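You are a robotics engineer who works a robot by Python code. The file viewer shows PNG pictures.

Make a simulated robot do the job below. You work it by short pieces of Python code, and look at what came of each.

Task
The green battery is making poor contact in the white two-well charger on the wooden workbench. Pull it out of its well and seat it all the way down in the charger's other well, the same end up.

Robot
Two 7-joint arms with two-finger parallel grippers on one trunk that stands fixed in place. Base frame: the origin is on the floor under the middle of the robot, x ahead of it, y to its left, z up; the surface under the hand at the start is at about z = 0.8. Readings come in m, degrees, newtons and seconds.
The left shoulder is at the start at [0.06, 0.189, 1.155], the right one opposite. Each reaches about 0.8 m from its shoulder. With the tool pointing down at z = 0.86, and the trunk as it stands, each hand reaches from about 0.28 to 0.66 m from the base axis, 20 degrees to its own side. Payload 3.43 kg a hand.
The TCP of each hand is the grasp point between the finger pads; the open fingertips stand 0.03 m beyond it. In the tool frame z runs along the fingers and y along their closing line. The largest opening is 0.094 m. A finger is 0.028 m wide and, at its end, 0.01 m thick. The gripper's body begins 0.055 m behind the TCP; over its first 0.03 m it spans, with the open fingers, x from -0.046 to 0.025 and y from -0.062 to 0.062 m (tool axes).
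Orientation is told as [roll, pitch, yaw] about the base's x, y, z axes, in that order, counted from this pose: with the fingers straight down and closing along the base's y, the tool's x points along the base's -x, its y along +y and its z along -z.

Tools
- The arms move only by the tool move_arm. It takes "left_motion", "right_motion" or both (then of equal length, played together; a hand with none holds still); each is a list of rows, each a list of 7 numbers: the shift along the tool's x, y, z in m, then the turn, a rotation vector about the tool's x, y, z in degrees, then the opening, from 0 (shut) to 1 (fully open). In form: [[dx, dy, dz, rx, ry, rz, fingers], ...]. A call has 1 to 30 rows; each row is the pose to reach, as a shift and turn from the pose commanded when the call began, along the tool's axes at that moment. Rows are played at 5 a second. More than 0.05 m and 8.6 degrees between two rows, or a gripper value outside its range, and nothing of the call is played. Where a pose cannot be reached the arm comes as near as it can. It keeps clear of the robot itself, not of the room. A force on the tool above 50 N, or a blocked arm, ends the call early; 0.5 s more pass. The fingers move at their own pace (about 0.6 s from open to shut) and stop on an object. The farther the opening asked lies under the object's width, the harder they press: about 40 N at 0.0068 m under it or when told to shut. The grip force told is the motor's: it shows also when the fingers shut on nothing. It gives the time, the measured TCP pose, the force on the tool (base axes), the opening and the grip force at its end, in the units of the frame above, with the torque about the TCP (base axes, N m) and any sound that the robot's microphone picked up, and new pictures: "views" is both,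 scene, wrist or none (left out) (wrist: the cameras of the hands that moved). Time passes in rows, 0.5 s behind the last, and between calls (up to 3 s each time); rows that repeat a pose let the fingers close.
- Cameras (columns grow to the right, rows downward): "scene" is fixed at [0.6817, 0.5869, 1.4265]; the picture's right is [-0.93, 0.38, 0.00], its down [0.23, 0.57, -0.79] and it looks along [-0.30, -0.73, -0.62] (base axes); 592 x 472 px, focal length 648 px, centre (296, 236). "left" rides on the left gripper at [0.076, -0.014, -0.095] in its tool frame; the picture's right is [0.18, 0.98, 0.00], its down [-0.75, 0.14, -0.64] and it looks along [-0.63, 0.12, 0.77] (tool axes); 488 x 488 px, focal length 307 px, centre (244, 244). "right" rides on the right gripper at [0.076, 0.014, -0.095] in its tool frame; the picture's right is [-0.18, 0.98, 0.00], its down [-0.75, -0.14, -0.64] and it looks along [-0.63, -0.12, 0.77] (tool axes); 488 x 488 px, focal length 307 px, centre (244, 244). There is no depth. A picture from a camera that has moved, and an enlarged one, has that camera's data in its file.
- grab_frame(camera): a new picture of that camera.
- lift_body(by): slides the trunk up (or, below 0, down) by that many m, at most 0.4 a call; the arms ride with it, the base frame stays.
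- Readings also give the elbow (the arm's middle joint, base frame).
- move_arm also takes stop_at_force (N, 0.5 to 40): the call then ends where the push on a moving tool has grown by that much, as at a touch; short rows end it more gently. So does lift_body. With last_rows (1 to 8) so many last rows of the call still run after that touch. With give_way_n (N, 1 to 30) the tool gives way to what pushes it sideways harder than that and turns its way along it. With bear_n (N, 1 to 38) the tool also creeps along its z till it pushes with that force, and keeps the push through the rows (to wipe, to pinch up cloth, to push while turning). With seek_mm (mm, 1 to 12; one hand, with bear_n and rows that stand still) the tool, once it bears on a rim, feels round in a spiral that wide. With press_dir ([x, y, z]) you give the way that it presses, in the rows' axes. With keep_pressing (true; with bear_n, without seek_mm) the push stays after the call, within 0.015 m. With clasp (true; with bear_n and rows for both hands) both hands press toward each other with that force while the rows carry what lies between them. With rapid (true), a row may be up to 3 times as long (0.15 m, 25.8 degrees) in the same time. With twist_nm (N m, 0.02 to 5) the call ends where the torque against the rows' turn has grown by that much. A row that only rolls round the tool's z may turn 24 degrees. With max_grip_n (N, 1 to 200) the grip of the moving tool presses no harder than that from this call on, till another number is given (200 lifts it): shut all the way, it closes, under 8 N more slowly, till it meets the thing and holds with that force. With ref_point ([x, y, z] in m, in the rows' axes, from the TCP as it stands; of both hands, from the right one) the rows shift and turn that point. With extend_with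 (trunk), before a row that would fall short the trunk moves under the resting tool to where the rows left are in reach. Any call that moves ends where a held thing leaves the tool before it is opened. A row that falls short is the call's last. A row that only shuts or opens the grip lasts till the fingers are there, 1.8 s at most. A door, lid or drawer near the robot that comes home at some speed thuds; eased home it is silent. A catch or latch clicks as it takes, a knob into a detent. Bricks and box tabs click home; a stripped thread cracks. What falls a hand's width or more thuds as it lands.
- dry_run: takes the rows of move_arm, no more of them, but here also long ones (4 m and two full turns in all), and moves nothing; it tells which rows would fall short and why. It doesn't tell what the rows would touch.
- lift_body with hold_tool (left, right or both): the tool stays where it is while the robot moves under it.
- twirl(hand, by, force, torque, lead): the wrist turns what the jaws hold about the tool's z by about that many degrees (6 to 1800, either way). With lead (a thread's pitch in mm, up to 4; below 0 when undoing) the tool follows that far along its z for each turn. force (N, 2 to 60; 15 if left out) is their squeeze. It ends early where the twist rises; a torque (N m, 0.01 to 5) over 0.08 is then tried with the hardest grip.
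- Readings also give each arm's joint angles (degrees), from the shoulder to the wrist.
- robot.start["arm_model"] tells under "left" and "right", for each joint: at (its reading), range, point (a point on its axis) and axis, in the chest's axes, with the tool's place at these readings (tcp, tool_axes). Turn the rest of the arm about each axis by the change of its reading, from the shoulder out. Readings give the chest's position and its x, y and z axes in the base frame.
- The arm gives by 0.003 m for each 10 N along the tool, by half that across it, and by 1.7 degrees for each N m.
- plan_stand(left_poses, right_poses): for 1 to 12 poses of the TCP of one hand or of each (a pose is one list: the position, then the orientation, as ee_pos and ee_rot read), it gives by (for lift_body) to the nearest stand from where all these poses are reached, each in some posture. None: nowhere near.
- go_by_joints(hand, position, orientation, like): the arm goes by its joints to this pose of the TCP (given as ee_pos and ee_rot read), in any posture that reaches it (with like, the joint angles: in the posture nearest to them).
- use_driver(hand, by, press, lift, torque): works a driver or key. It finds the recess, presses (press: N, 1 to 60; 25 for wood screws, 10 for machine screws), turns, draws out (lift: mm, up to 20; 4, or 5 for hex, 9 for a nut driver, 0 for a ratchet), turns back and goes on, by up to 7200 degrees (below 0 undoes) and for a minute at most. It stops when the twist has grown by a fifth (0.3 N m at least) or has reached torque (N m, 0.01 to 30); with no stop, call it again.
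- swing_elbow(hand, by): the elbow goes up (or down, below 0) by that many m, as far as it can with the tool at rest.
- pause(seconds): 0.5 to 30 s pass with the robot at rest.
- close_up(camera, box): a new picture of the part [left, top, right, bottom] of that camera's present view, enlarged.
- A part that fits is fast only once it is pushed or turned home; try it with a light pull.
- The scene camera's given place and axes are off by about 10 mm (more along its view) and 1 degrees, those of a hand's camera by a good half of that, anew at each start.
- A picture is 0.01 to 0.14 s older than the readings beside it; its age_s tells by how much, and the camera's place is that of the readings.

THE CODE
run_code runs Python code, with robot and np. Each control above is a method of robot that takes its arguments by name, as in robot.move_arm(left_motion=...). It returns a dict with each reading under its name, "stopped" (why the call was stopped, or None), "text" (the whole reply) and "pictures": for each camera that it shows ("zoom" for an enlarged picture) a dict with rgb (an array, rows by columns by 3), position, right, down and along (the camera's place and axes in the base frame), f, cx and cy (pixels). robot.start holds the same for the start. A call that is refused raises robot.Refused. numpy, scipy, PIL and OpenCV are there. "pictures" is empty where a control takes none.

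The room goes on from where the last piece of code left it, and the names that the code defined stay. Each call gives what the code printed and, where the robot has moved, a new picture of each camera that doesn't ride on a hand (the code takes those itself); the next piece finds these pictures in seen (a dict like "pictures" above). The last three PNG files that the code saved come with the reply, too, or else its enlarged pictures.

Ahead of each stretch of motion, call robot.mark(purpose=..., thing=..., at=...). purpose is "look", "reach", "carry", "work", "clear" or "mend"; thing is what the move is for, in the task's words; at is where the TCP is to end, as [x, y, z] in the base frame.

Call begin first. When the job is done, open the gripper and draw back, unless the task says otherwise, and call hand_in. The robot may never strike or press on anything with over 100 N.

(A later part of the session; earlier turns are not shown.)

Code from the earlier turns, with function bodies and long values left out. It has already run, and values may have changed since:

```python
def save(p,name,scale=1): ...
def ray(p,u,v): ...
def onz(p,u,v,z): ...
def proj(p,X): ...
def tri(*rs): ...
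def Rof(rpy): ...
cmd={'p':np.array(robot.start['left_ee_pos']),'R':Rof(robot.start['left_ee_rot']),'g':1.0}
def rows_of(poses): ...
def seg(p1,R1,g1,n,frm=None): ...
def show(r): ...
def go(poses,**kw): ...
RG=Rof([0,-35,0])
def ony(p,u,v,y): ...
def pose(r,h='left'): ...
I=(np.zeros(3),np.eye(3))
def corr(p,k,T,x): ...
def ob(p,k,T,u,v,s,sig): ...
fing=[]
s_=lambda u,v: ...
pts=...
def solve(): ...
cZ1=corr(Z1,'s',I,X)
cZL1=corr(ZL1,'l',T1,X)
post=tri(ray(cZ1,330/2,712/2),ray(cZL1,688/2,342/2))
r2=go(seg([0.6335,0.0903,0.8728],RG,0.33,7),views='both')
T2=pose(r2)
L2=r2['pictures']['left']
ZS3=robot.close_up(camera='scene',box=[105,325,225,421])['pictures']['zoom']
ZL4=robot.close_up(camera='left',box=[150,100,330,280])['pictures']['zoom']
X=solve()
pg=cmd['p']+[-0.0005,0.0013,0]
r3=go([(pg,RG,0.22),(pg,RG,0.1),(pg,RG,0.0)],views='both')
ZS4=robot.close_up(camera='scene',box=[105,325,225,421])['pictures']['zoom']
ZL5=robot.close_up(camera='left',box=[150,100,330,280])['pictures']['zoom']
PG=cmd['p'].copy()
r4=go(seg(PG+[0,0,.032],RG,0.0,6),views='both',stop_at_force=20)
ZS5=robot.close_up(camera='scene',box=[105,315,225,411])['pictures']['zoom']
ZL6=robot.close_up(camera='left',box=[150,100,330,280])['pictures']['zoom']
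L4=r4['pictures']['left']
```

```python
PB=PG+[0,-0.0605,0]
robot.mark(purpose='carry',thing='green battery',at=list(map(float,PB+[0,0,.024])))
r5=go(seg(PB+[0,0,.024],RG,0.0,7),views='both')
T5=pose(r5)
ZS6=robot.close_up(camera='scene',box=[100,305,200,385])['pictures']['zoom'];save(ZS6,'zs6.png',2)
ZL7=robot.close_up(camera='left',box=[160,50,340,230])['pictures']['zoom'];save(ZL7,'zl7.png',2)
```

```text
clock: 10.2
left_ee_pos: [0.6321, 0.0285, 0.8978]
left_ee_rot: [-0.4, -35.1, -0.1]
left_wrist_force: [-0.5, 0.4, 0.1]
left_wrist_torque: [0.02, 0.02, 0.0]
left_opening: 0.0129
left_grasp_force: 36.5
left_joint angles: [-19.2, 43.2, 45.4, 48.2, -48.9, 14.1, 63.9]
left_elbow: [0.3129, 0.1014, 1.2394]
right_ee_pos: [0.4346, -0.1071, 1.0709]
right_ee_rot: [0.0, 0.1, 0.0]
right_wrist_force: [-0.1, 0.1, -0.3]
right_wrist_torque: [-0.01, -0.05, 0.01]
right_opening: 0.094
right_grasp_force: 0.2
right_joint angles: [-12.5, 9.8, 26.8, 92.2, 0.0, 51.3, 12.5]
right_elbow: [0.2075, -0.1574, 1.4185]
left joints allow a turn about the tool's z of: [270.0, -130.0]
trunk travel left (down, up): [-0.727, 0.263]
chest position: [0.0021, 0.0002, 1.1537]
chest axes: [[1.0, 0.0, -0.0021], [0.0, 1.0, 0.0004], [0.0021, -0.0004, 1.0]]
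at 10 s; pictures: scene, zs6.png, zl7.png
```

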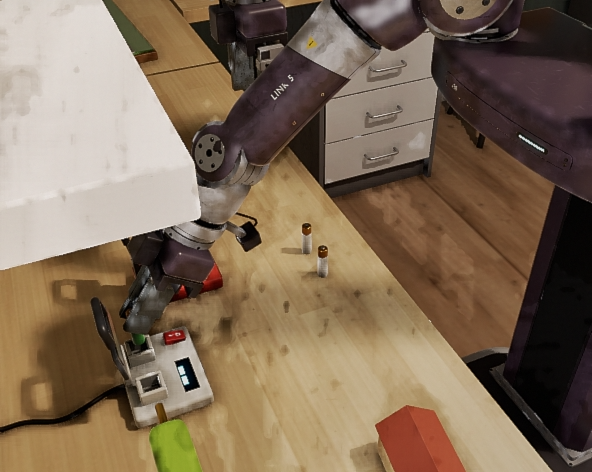

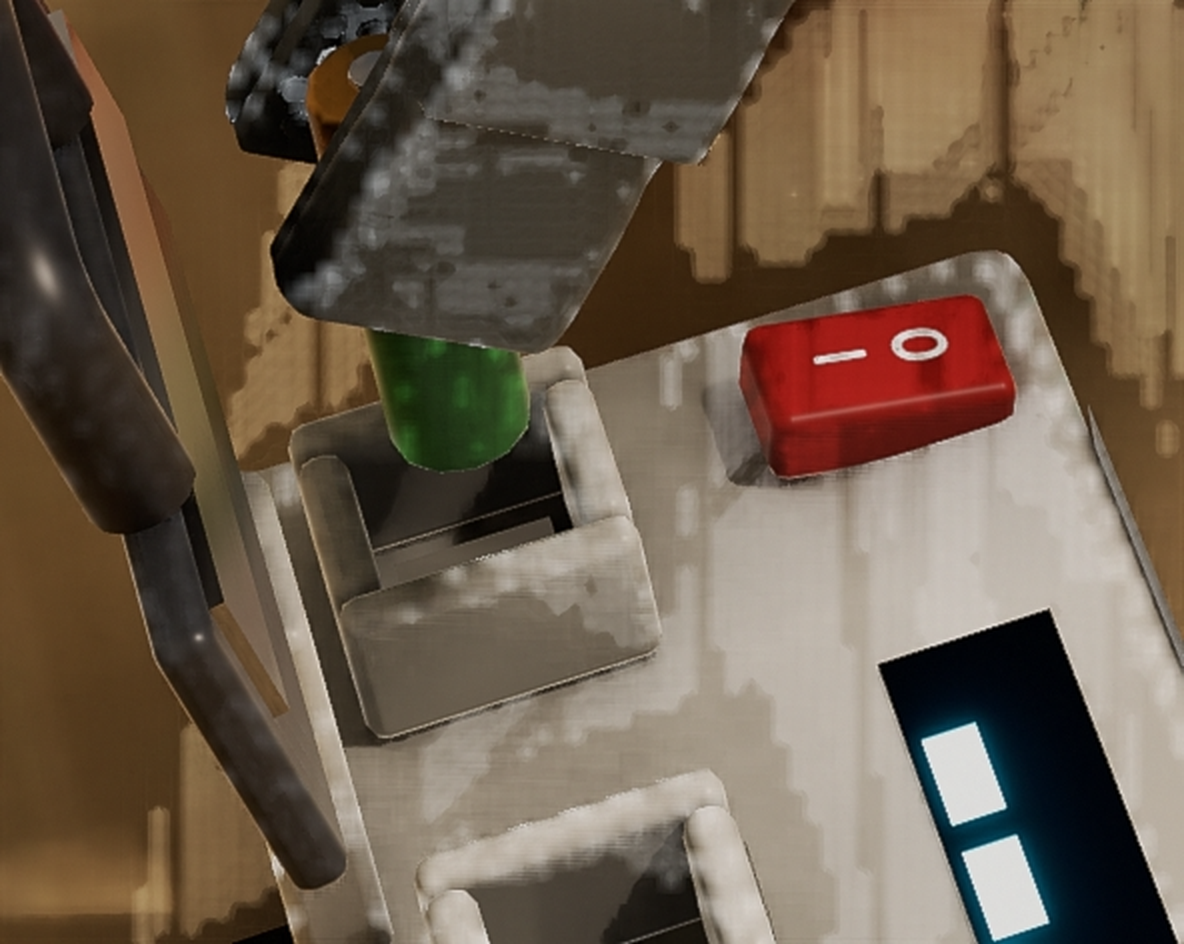

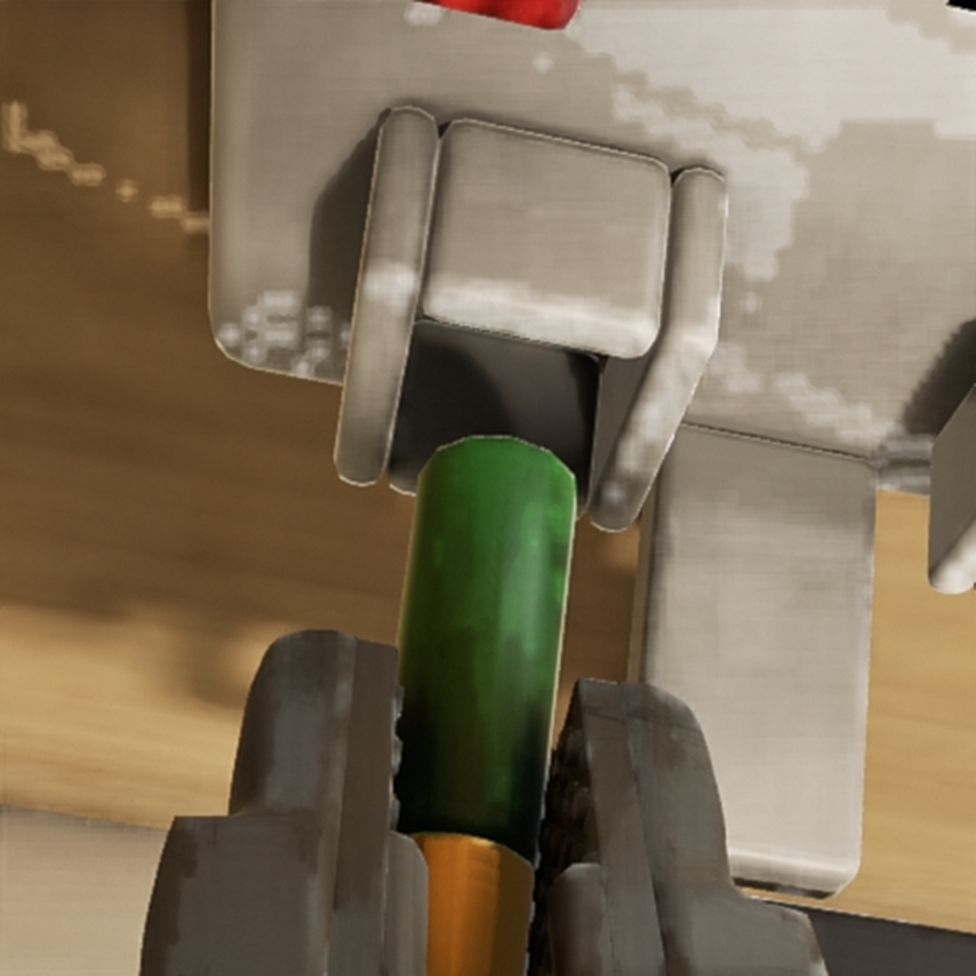

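```python
cs=corr(ZS6,'s',I,X);cl=corr(ZL7,'l',T5,X)
t=lambda a,b:tri(ray(cs,a[0]/2,a[1]/2),ray(cl,b[0]/2,b[1]/2))
foot=t((459,415),(497,473));print(foot)
cor=[t(a,b) for a,b in[((302,434),(358,472)),((564,357),(390,280)),((354,608),(612,518)),((619,526),(690,340))]];print(cor)
wc=np.mean([c[0] for c in cor],0);print(wc,wc-foot[0]);print('nub',ony(cs,375/2,72/2,foot[0][1]))
```

```text
(array([0.6467, 0.031 , 0.8428]), [0.0007688233576927567, 0.000768823357692854])
[(array([0.6616, 0.0195, 0.8351]), [0.0005990281276537064, 0.0005990281276537975]), (array([0.6347, 0.0195, 0.8347]), [0.00045137541744667316, 0.0004513754174465625]), (array([0.6616, 0.0447, 0.8354]), [0.0006785780757877155, 0.0006785780757877719]), (array([0.6349, 0.0447, 0.8351]), [0.0006368851586984125, 0.0006368851586983072])]
[0.6482 0.0321 0.835 ] [ 0.0016  0.0011 -0.0078]
nub [0.647 0.031 0.893]
at 10 s; pictures: none, as the robot has not moved
```

```python
PB2=PB+[0.0011,0.0011,0]
robot.mark(purpose='work',thing='green battery',at=list(map(float,PB2)))
path=[(PB+[.0007,.0007,.022],RG,0)]+[(PB2+[0,0,z],RG,0) for z in(.018,.0135,.009,.005,.0025,.0008,-.0005,-.0015,-.0025,-.0035,-.0045)]
r6=go(path,views='both',stop_at_force=6)
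T6=pose(r6)
ZS7=robot.close_up(camera='scene',box=[100,305,200,385])['pictures']['zoom'];save(ZS7,'zs7.png',2)
ZL8=robot.close_up(camera='left',box=[150,100,330,280])['pictures']['zoom'];save(ZL8,'zl8.png',2)
```

```text
clock: 13.2
left_ee_pos: [0.6336, 0.0309, 0.8739]
left_ee_rot: [-0.3, -35.1, -0.1]
left_wrist_force: [0.0, 0.1, 0.1]
left_wrist_torque: [0.02, -0.01, 0.0]
left_opening: 0.0129
left_grasp_force: 37.1
left_joint angles: [-19.0, 46.8, 47.4, 43.4, -51.0, 13.5, 65.9]
left_elbow: [0.3175, 0.1017, 1.2162]
right_ee_pos: [0.4345, -0.107, 1.0709]
right_ee_rot: [0.0, 0.1, 0.0]
right_wrist_force: [-0.4, -0.2, 0.7]
right_wrist_torque: [0.02, 0.0, 0.02]
right_opening: 0.094
right_grasp_force: 0.0
right_joint angles: [-12.5, 9.8, 26.7, 92.2, 0.0, 51.3, 12.5]
right_elbow: [0.2065, -0.1597, 1.4168]
left joints allow a turn about the tool's z of: [280.0, -130.0]
trunk travel left (down, up): [-0.727, 0.263]
chest position: [0.0019, 0.0002, 1.1537]
chest axes: [[1.0, 0.0, -0.0019], [0.0, 1.0, 0.0003], [0.0019, -0.0003, 1.0]]
stopped in row 12 (left hand): the force on the tool changed by as much as was asked; the commanded pose now lies on the row's line, as far along as the tool got
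at 13 s; pictures: scene, zs7.png, zl8.png
```

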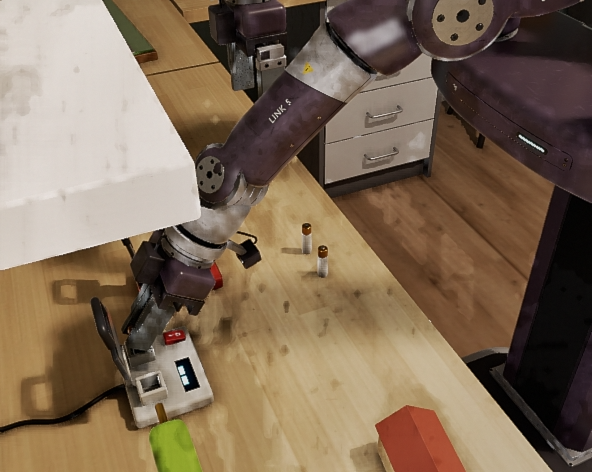

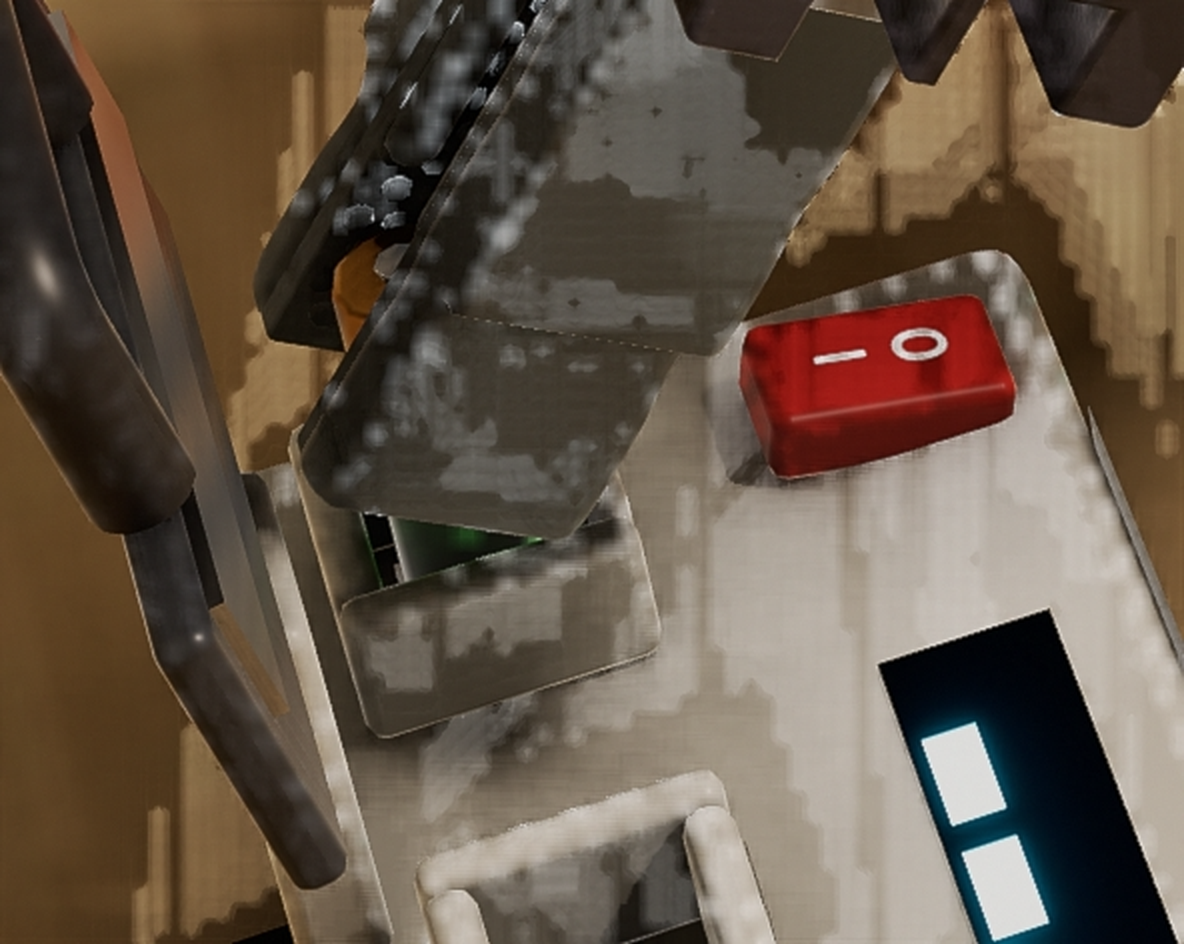

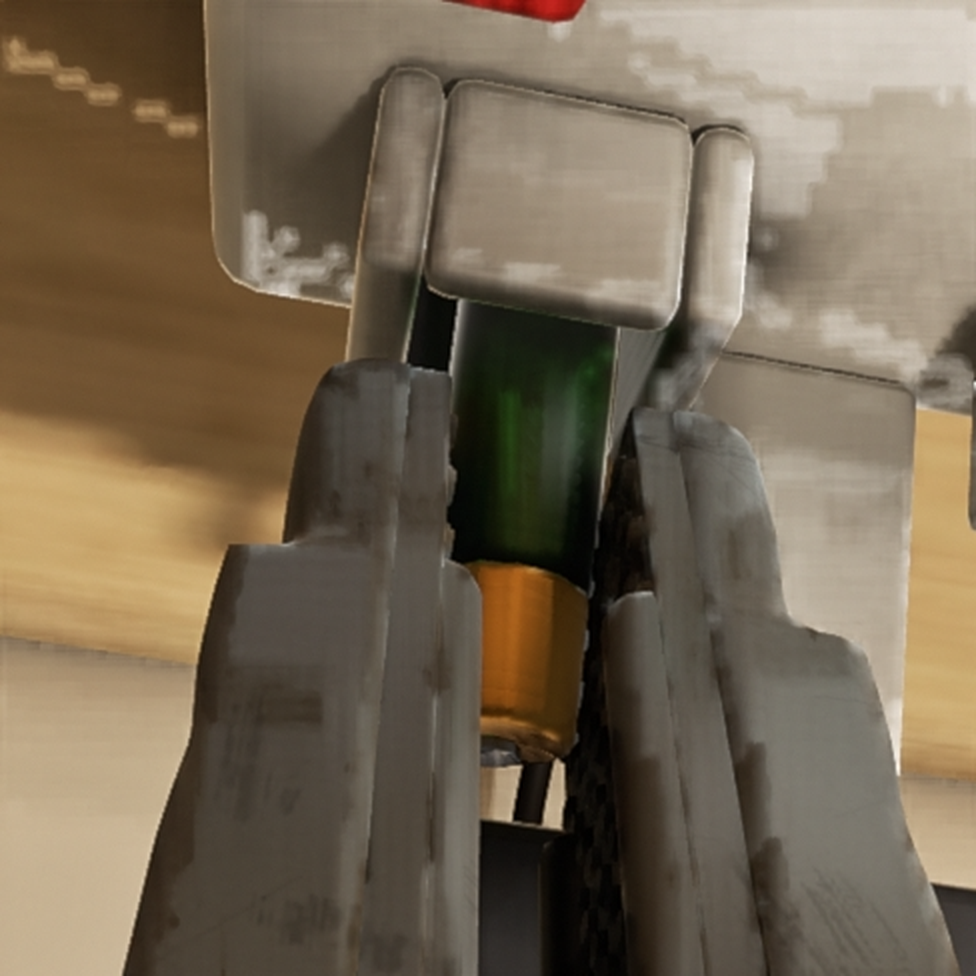

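```python
print('wall foot line',ony(cs,375/2,551/2,0.0217),ony(cs,562/2,493/2,0.0217))
c5=corr(ZS5,'s',I,X)
for z in(.815,.817,.818,.819,.821):print(z,'plate corners A',onz(c5,388/2,735/2,z)-[.6482,.0915,0],onz(c5,526/2,691/2,z)-[.6482,.0915,0],'B',onz(cs,551/2,518/2,z)-[*wc[:2],0])
print('foot now',foot[0]+T6[0]-T5[0])
```

```text
wall foot line [0.6579 0.0217 0.8184] [0.6384 0.0217 0.8181]
0.815 plate corners A [ 0.0088 -0.0102  0.815 ] [-0.0076 -0.0098  0.815 ] B [-0.0081 -0.0104  0.815 ]
0.817 plate corners A [ 0.0088 -0.0085  0.817 ] [-0.0075 -0.0082  0.817 ] B [-0.008  -0.0086  0.817 ]
0.818 plate corners A [ 0.0089 -0.0077  0.818 ] [-0.0075 -0.0073  0.818 ] B [-0.0079 -0.0076  0.818 ]
0.819 plate corners A [ 0.0089 -0.0069  0.819 ] [-0.0074 -0.0065  0.819 ] B [-0.0079 -0.0067  0.819 ]
0.821 plate corners A [ 0.009  -0.0052  0.821 ] [-0.0073 -0.0049  0.821 ] B [-0.0078 -0.0049  0.821 ]
foot now [0.6482 0.0334 0.8189]
at 13 s; pictures: none, as the robot has not moved
```

```python
cmd['p']=PB2+[0,0,0.0005];p0=cmd['p'].copy()
end=p0+[-0.085,0,0.105]
robot.mark(purpose='clear',thing='green battery',at=list(map(float,end)))
path=[(p0,RG,0.2),(p0,RG,0.32),(p0,RG,0.42)]
path+=seg(end,RG,1.0,8,path[-1])
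r7=go(path,views='both')
T7=pose(r7)
ZS8=robot.close_up(camera='scene',box=[100,305,200,385])['pictures']['zoom'];save(ZS8,'zs8.png',2)
L7=r7['pictures']['left'];c=proj(L7,[0.648,0.045,0.845])
ZL9=robot.close_up(camera='left',box=[int(c[0]-70),int(c[1]-70),int(c[0]+70),int(c[1]+70)])['pictures']['zoom'];save(ZL9,'zl9.png',2)
```

```text
clock: 16.2
left_ee_pos: [0.5481, 0.032, 0.9769]
left_ee_rot: [0.1, -35.1, -0.1]
left_wrist_force: [-0.1, 0.4, -0.3]
left_wrist_torque: [0.0, 0.01, 0.02]
left_opening: 0.0917
left_grasp_force: 0.0
left_joint angles: [-23.1, 10.0, 64.5, 62.4, -53.0, 16.4, 70.9]
left_elbow: [0.2352, 0.1158, 1.3207]
right_ee_pos: [0.4347, -0.1069, 1.0708]
right_ee_rot: [0.0, 0.1, 0.0]
right_wrist_force: [0.3, 0.2, 0.0]
right_wrist_torque: [0.02, -0.01, 0.01]
right_opening: 0.094
right_grasp_force: 0.1
right_joint angles: [-12.5, 9.9, 26.7, 92.0, 0.0, 51.4, 12.4]
right_elbow: [0.2065, -0.1556, 1.4163]
left joints allow a turn about the tool's z of: [300.0, -120.0]
trunk travel left (down, up): [-0.727, 0.263]
chest position: [0.0016, 0.0003, 1.1537]
chest axes: [[1.0, 0.0, -0.0016], [0.0, 1.0, 0.0003], [0.0016, -0.0003, 1.0]]
at 16 s; pictures: scene, zs8.png, zl9.png
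```

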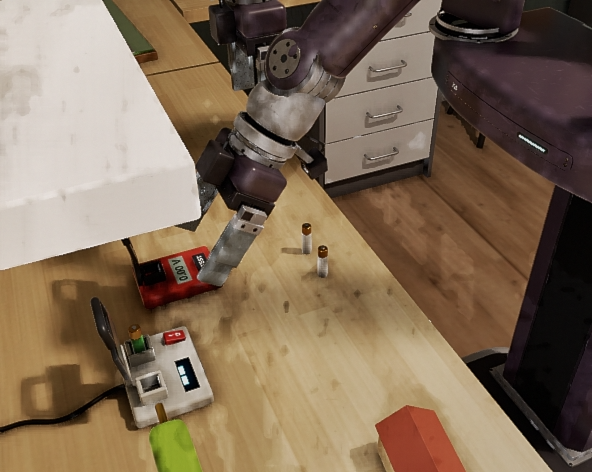

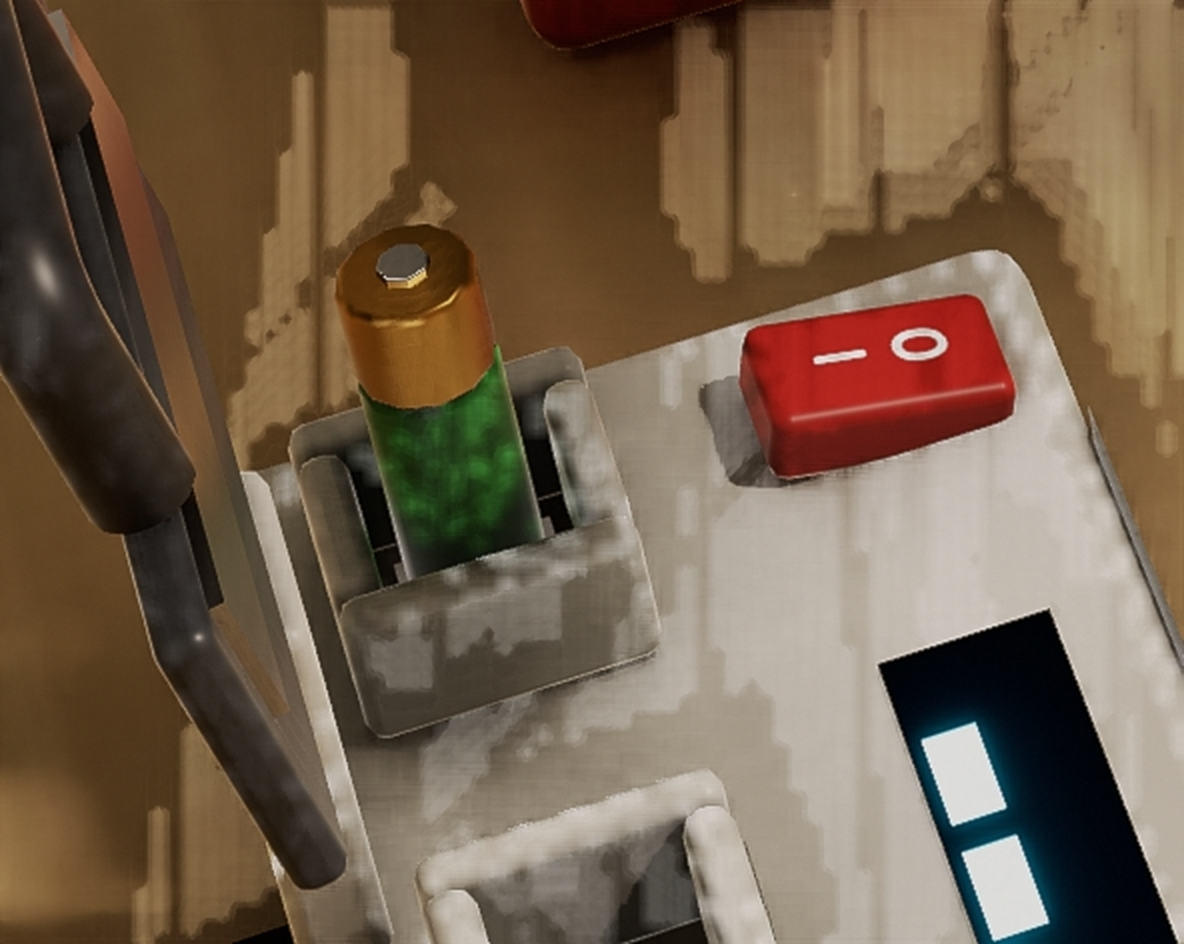

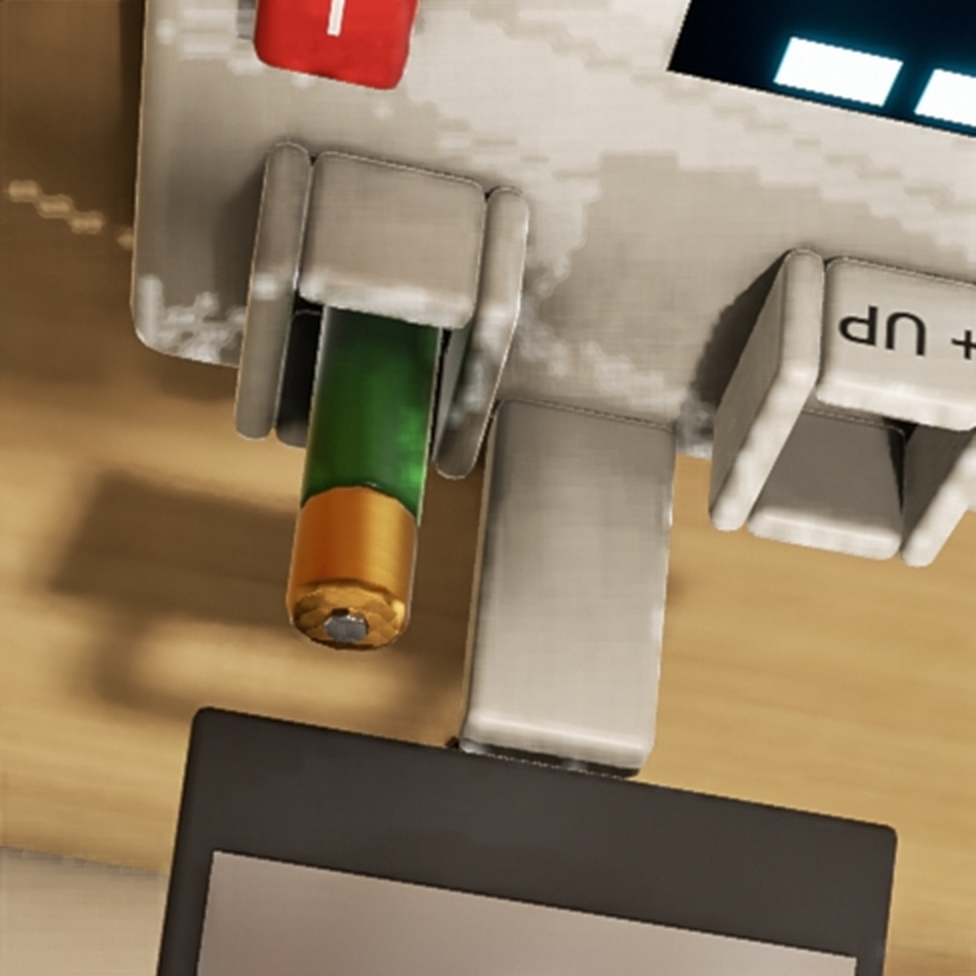

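```python
print(tri(ray(corr(ZS8,'s',I,X),403/2,262/2),ray(corr(ZL9,'l',T7,X),347/2,628/2)),'well middle',wc,'top at start z 0.868')
```

```text
(array([0.6487, 0.0332, 0.8688]), [0.0002967736566300244, 0.00029677365663001594]) well middle [0.6482 0.0321 0.835 ] top at start z 0.868
at 16 s; pictures: none, as the robot has not moved
```

Request:
hand_in()

```text
Handed in.
```

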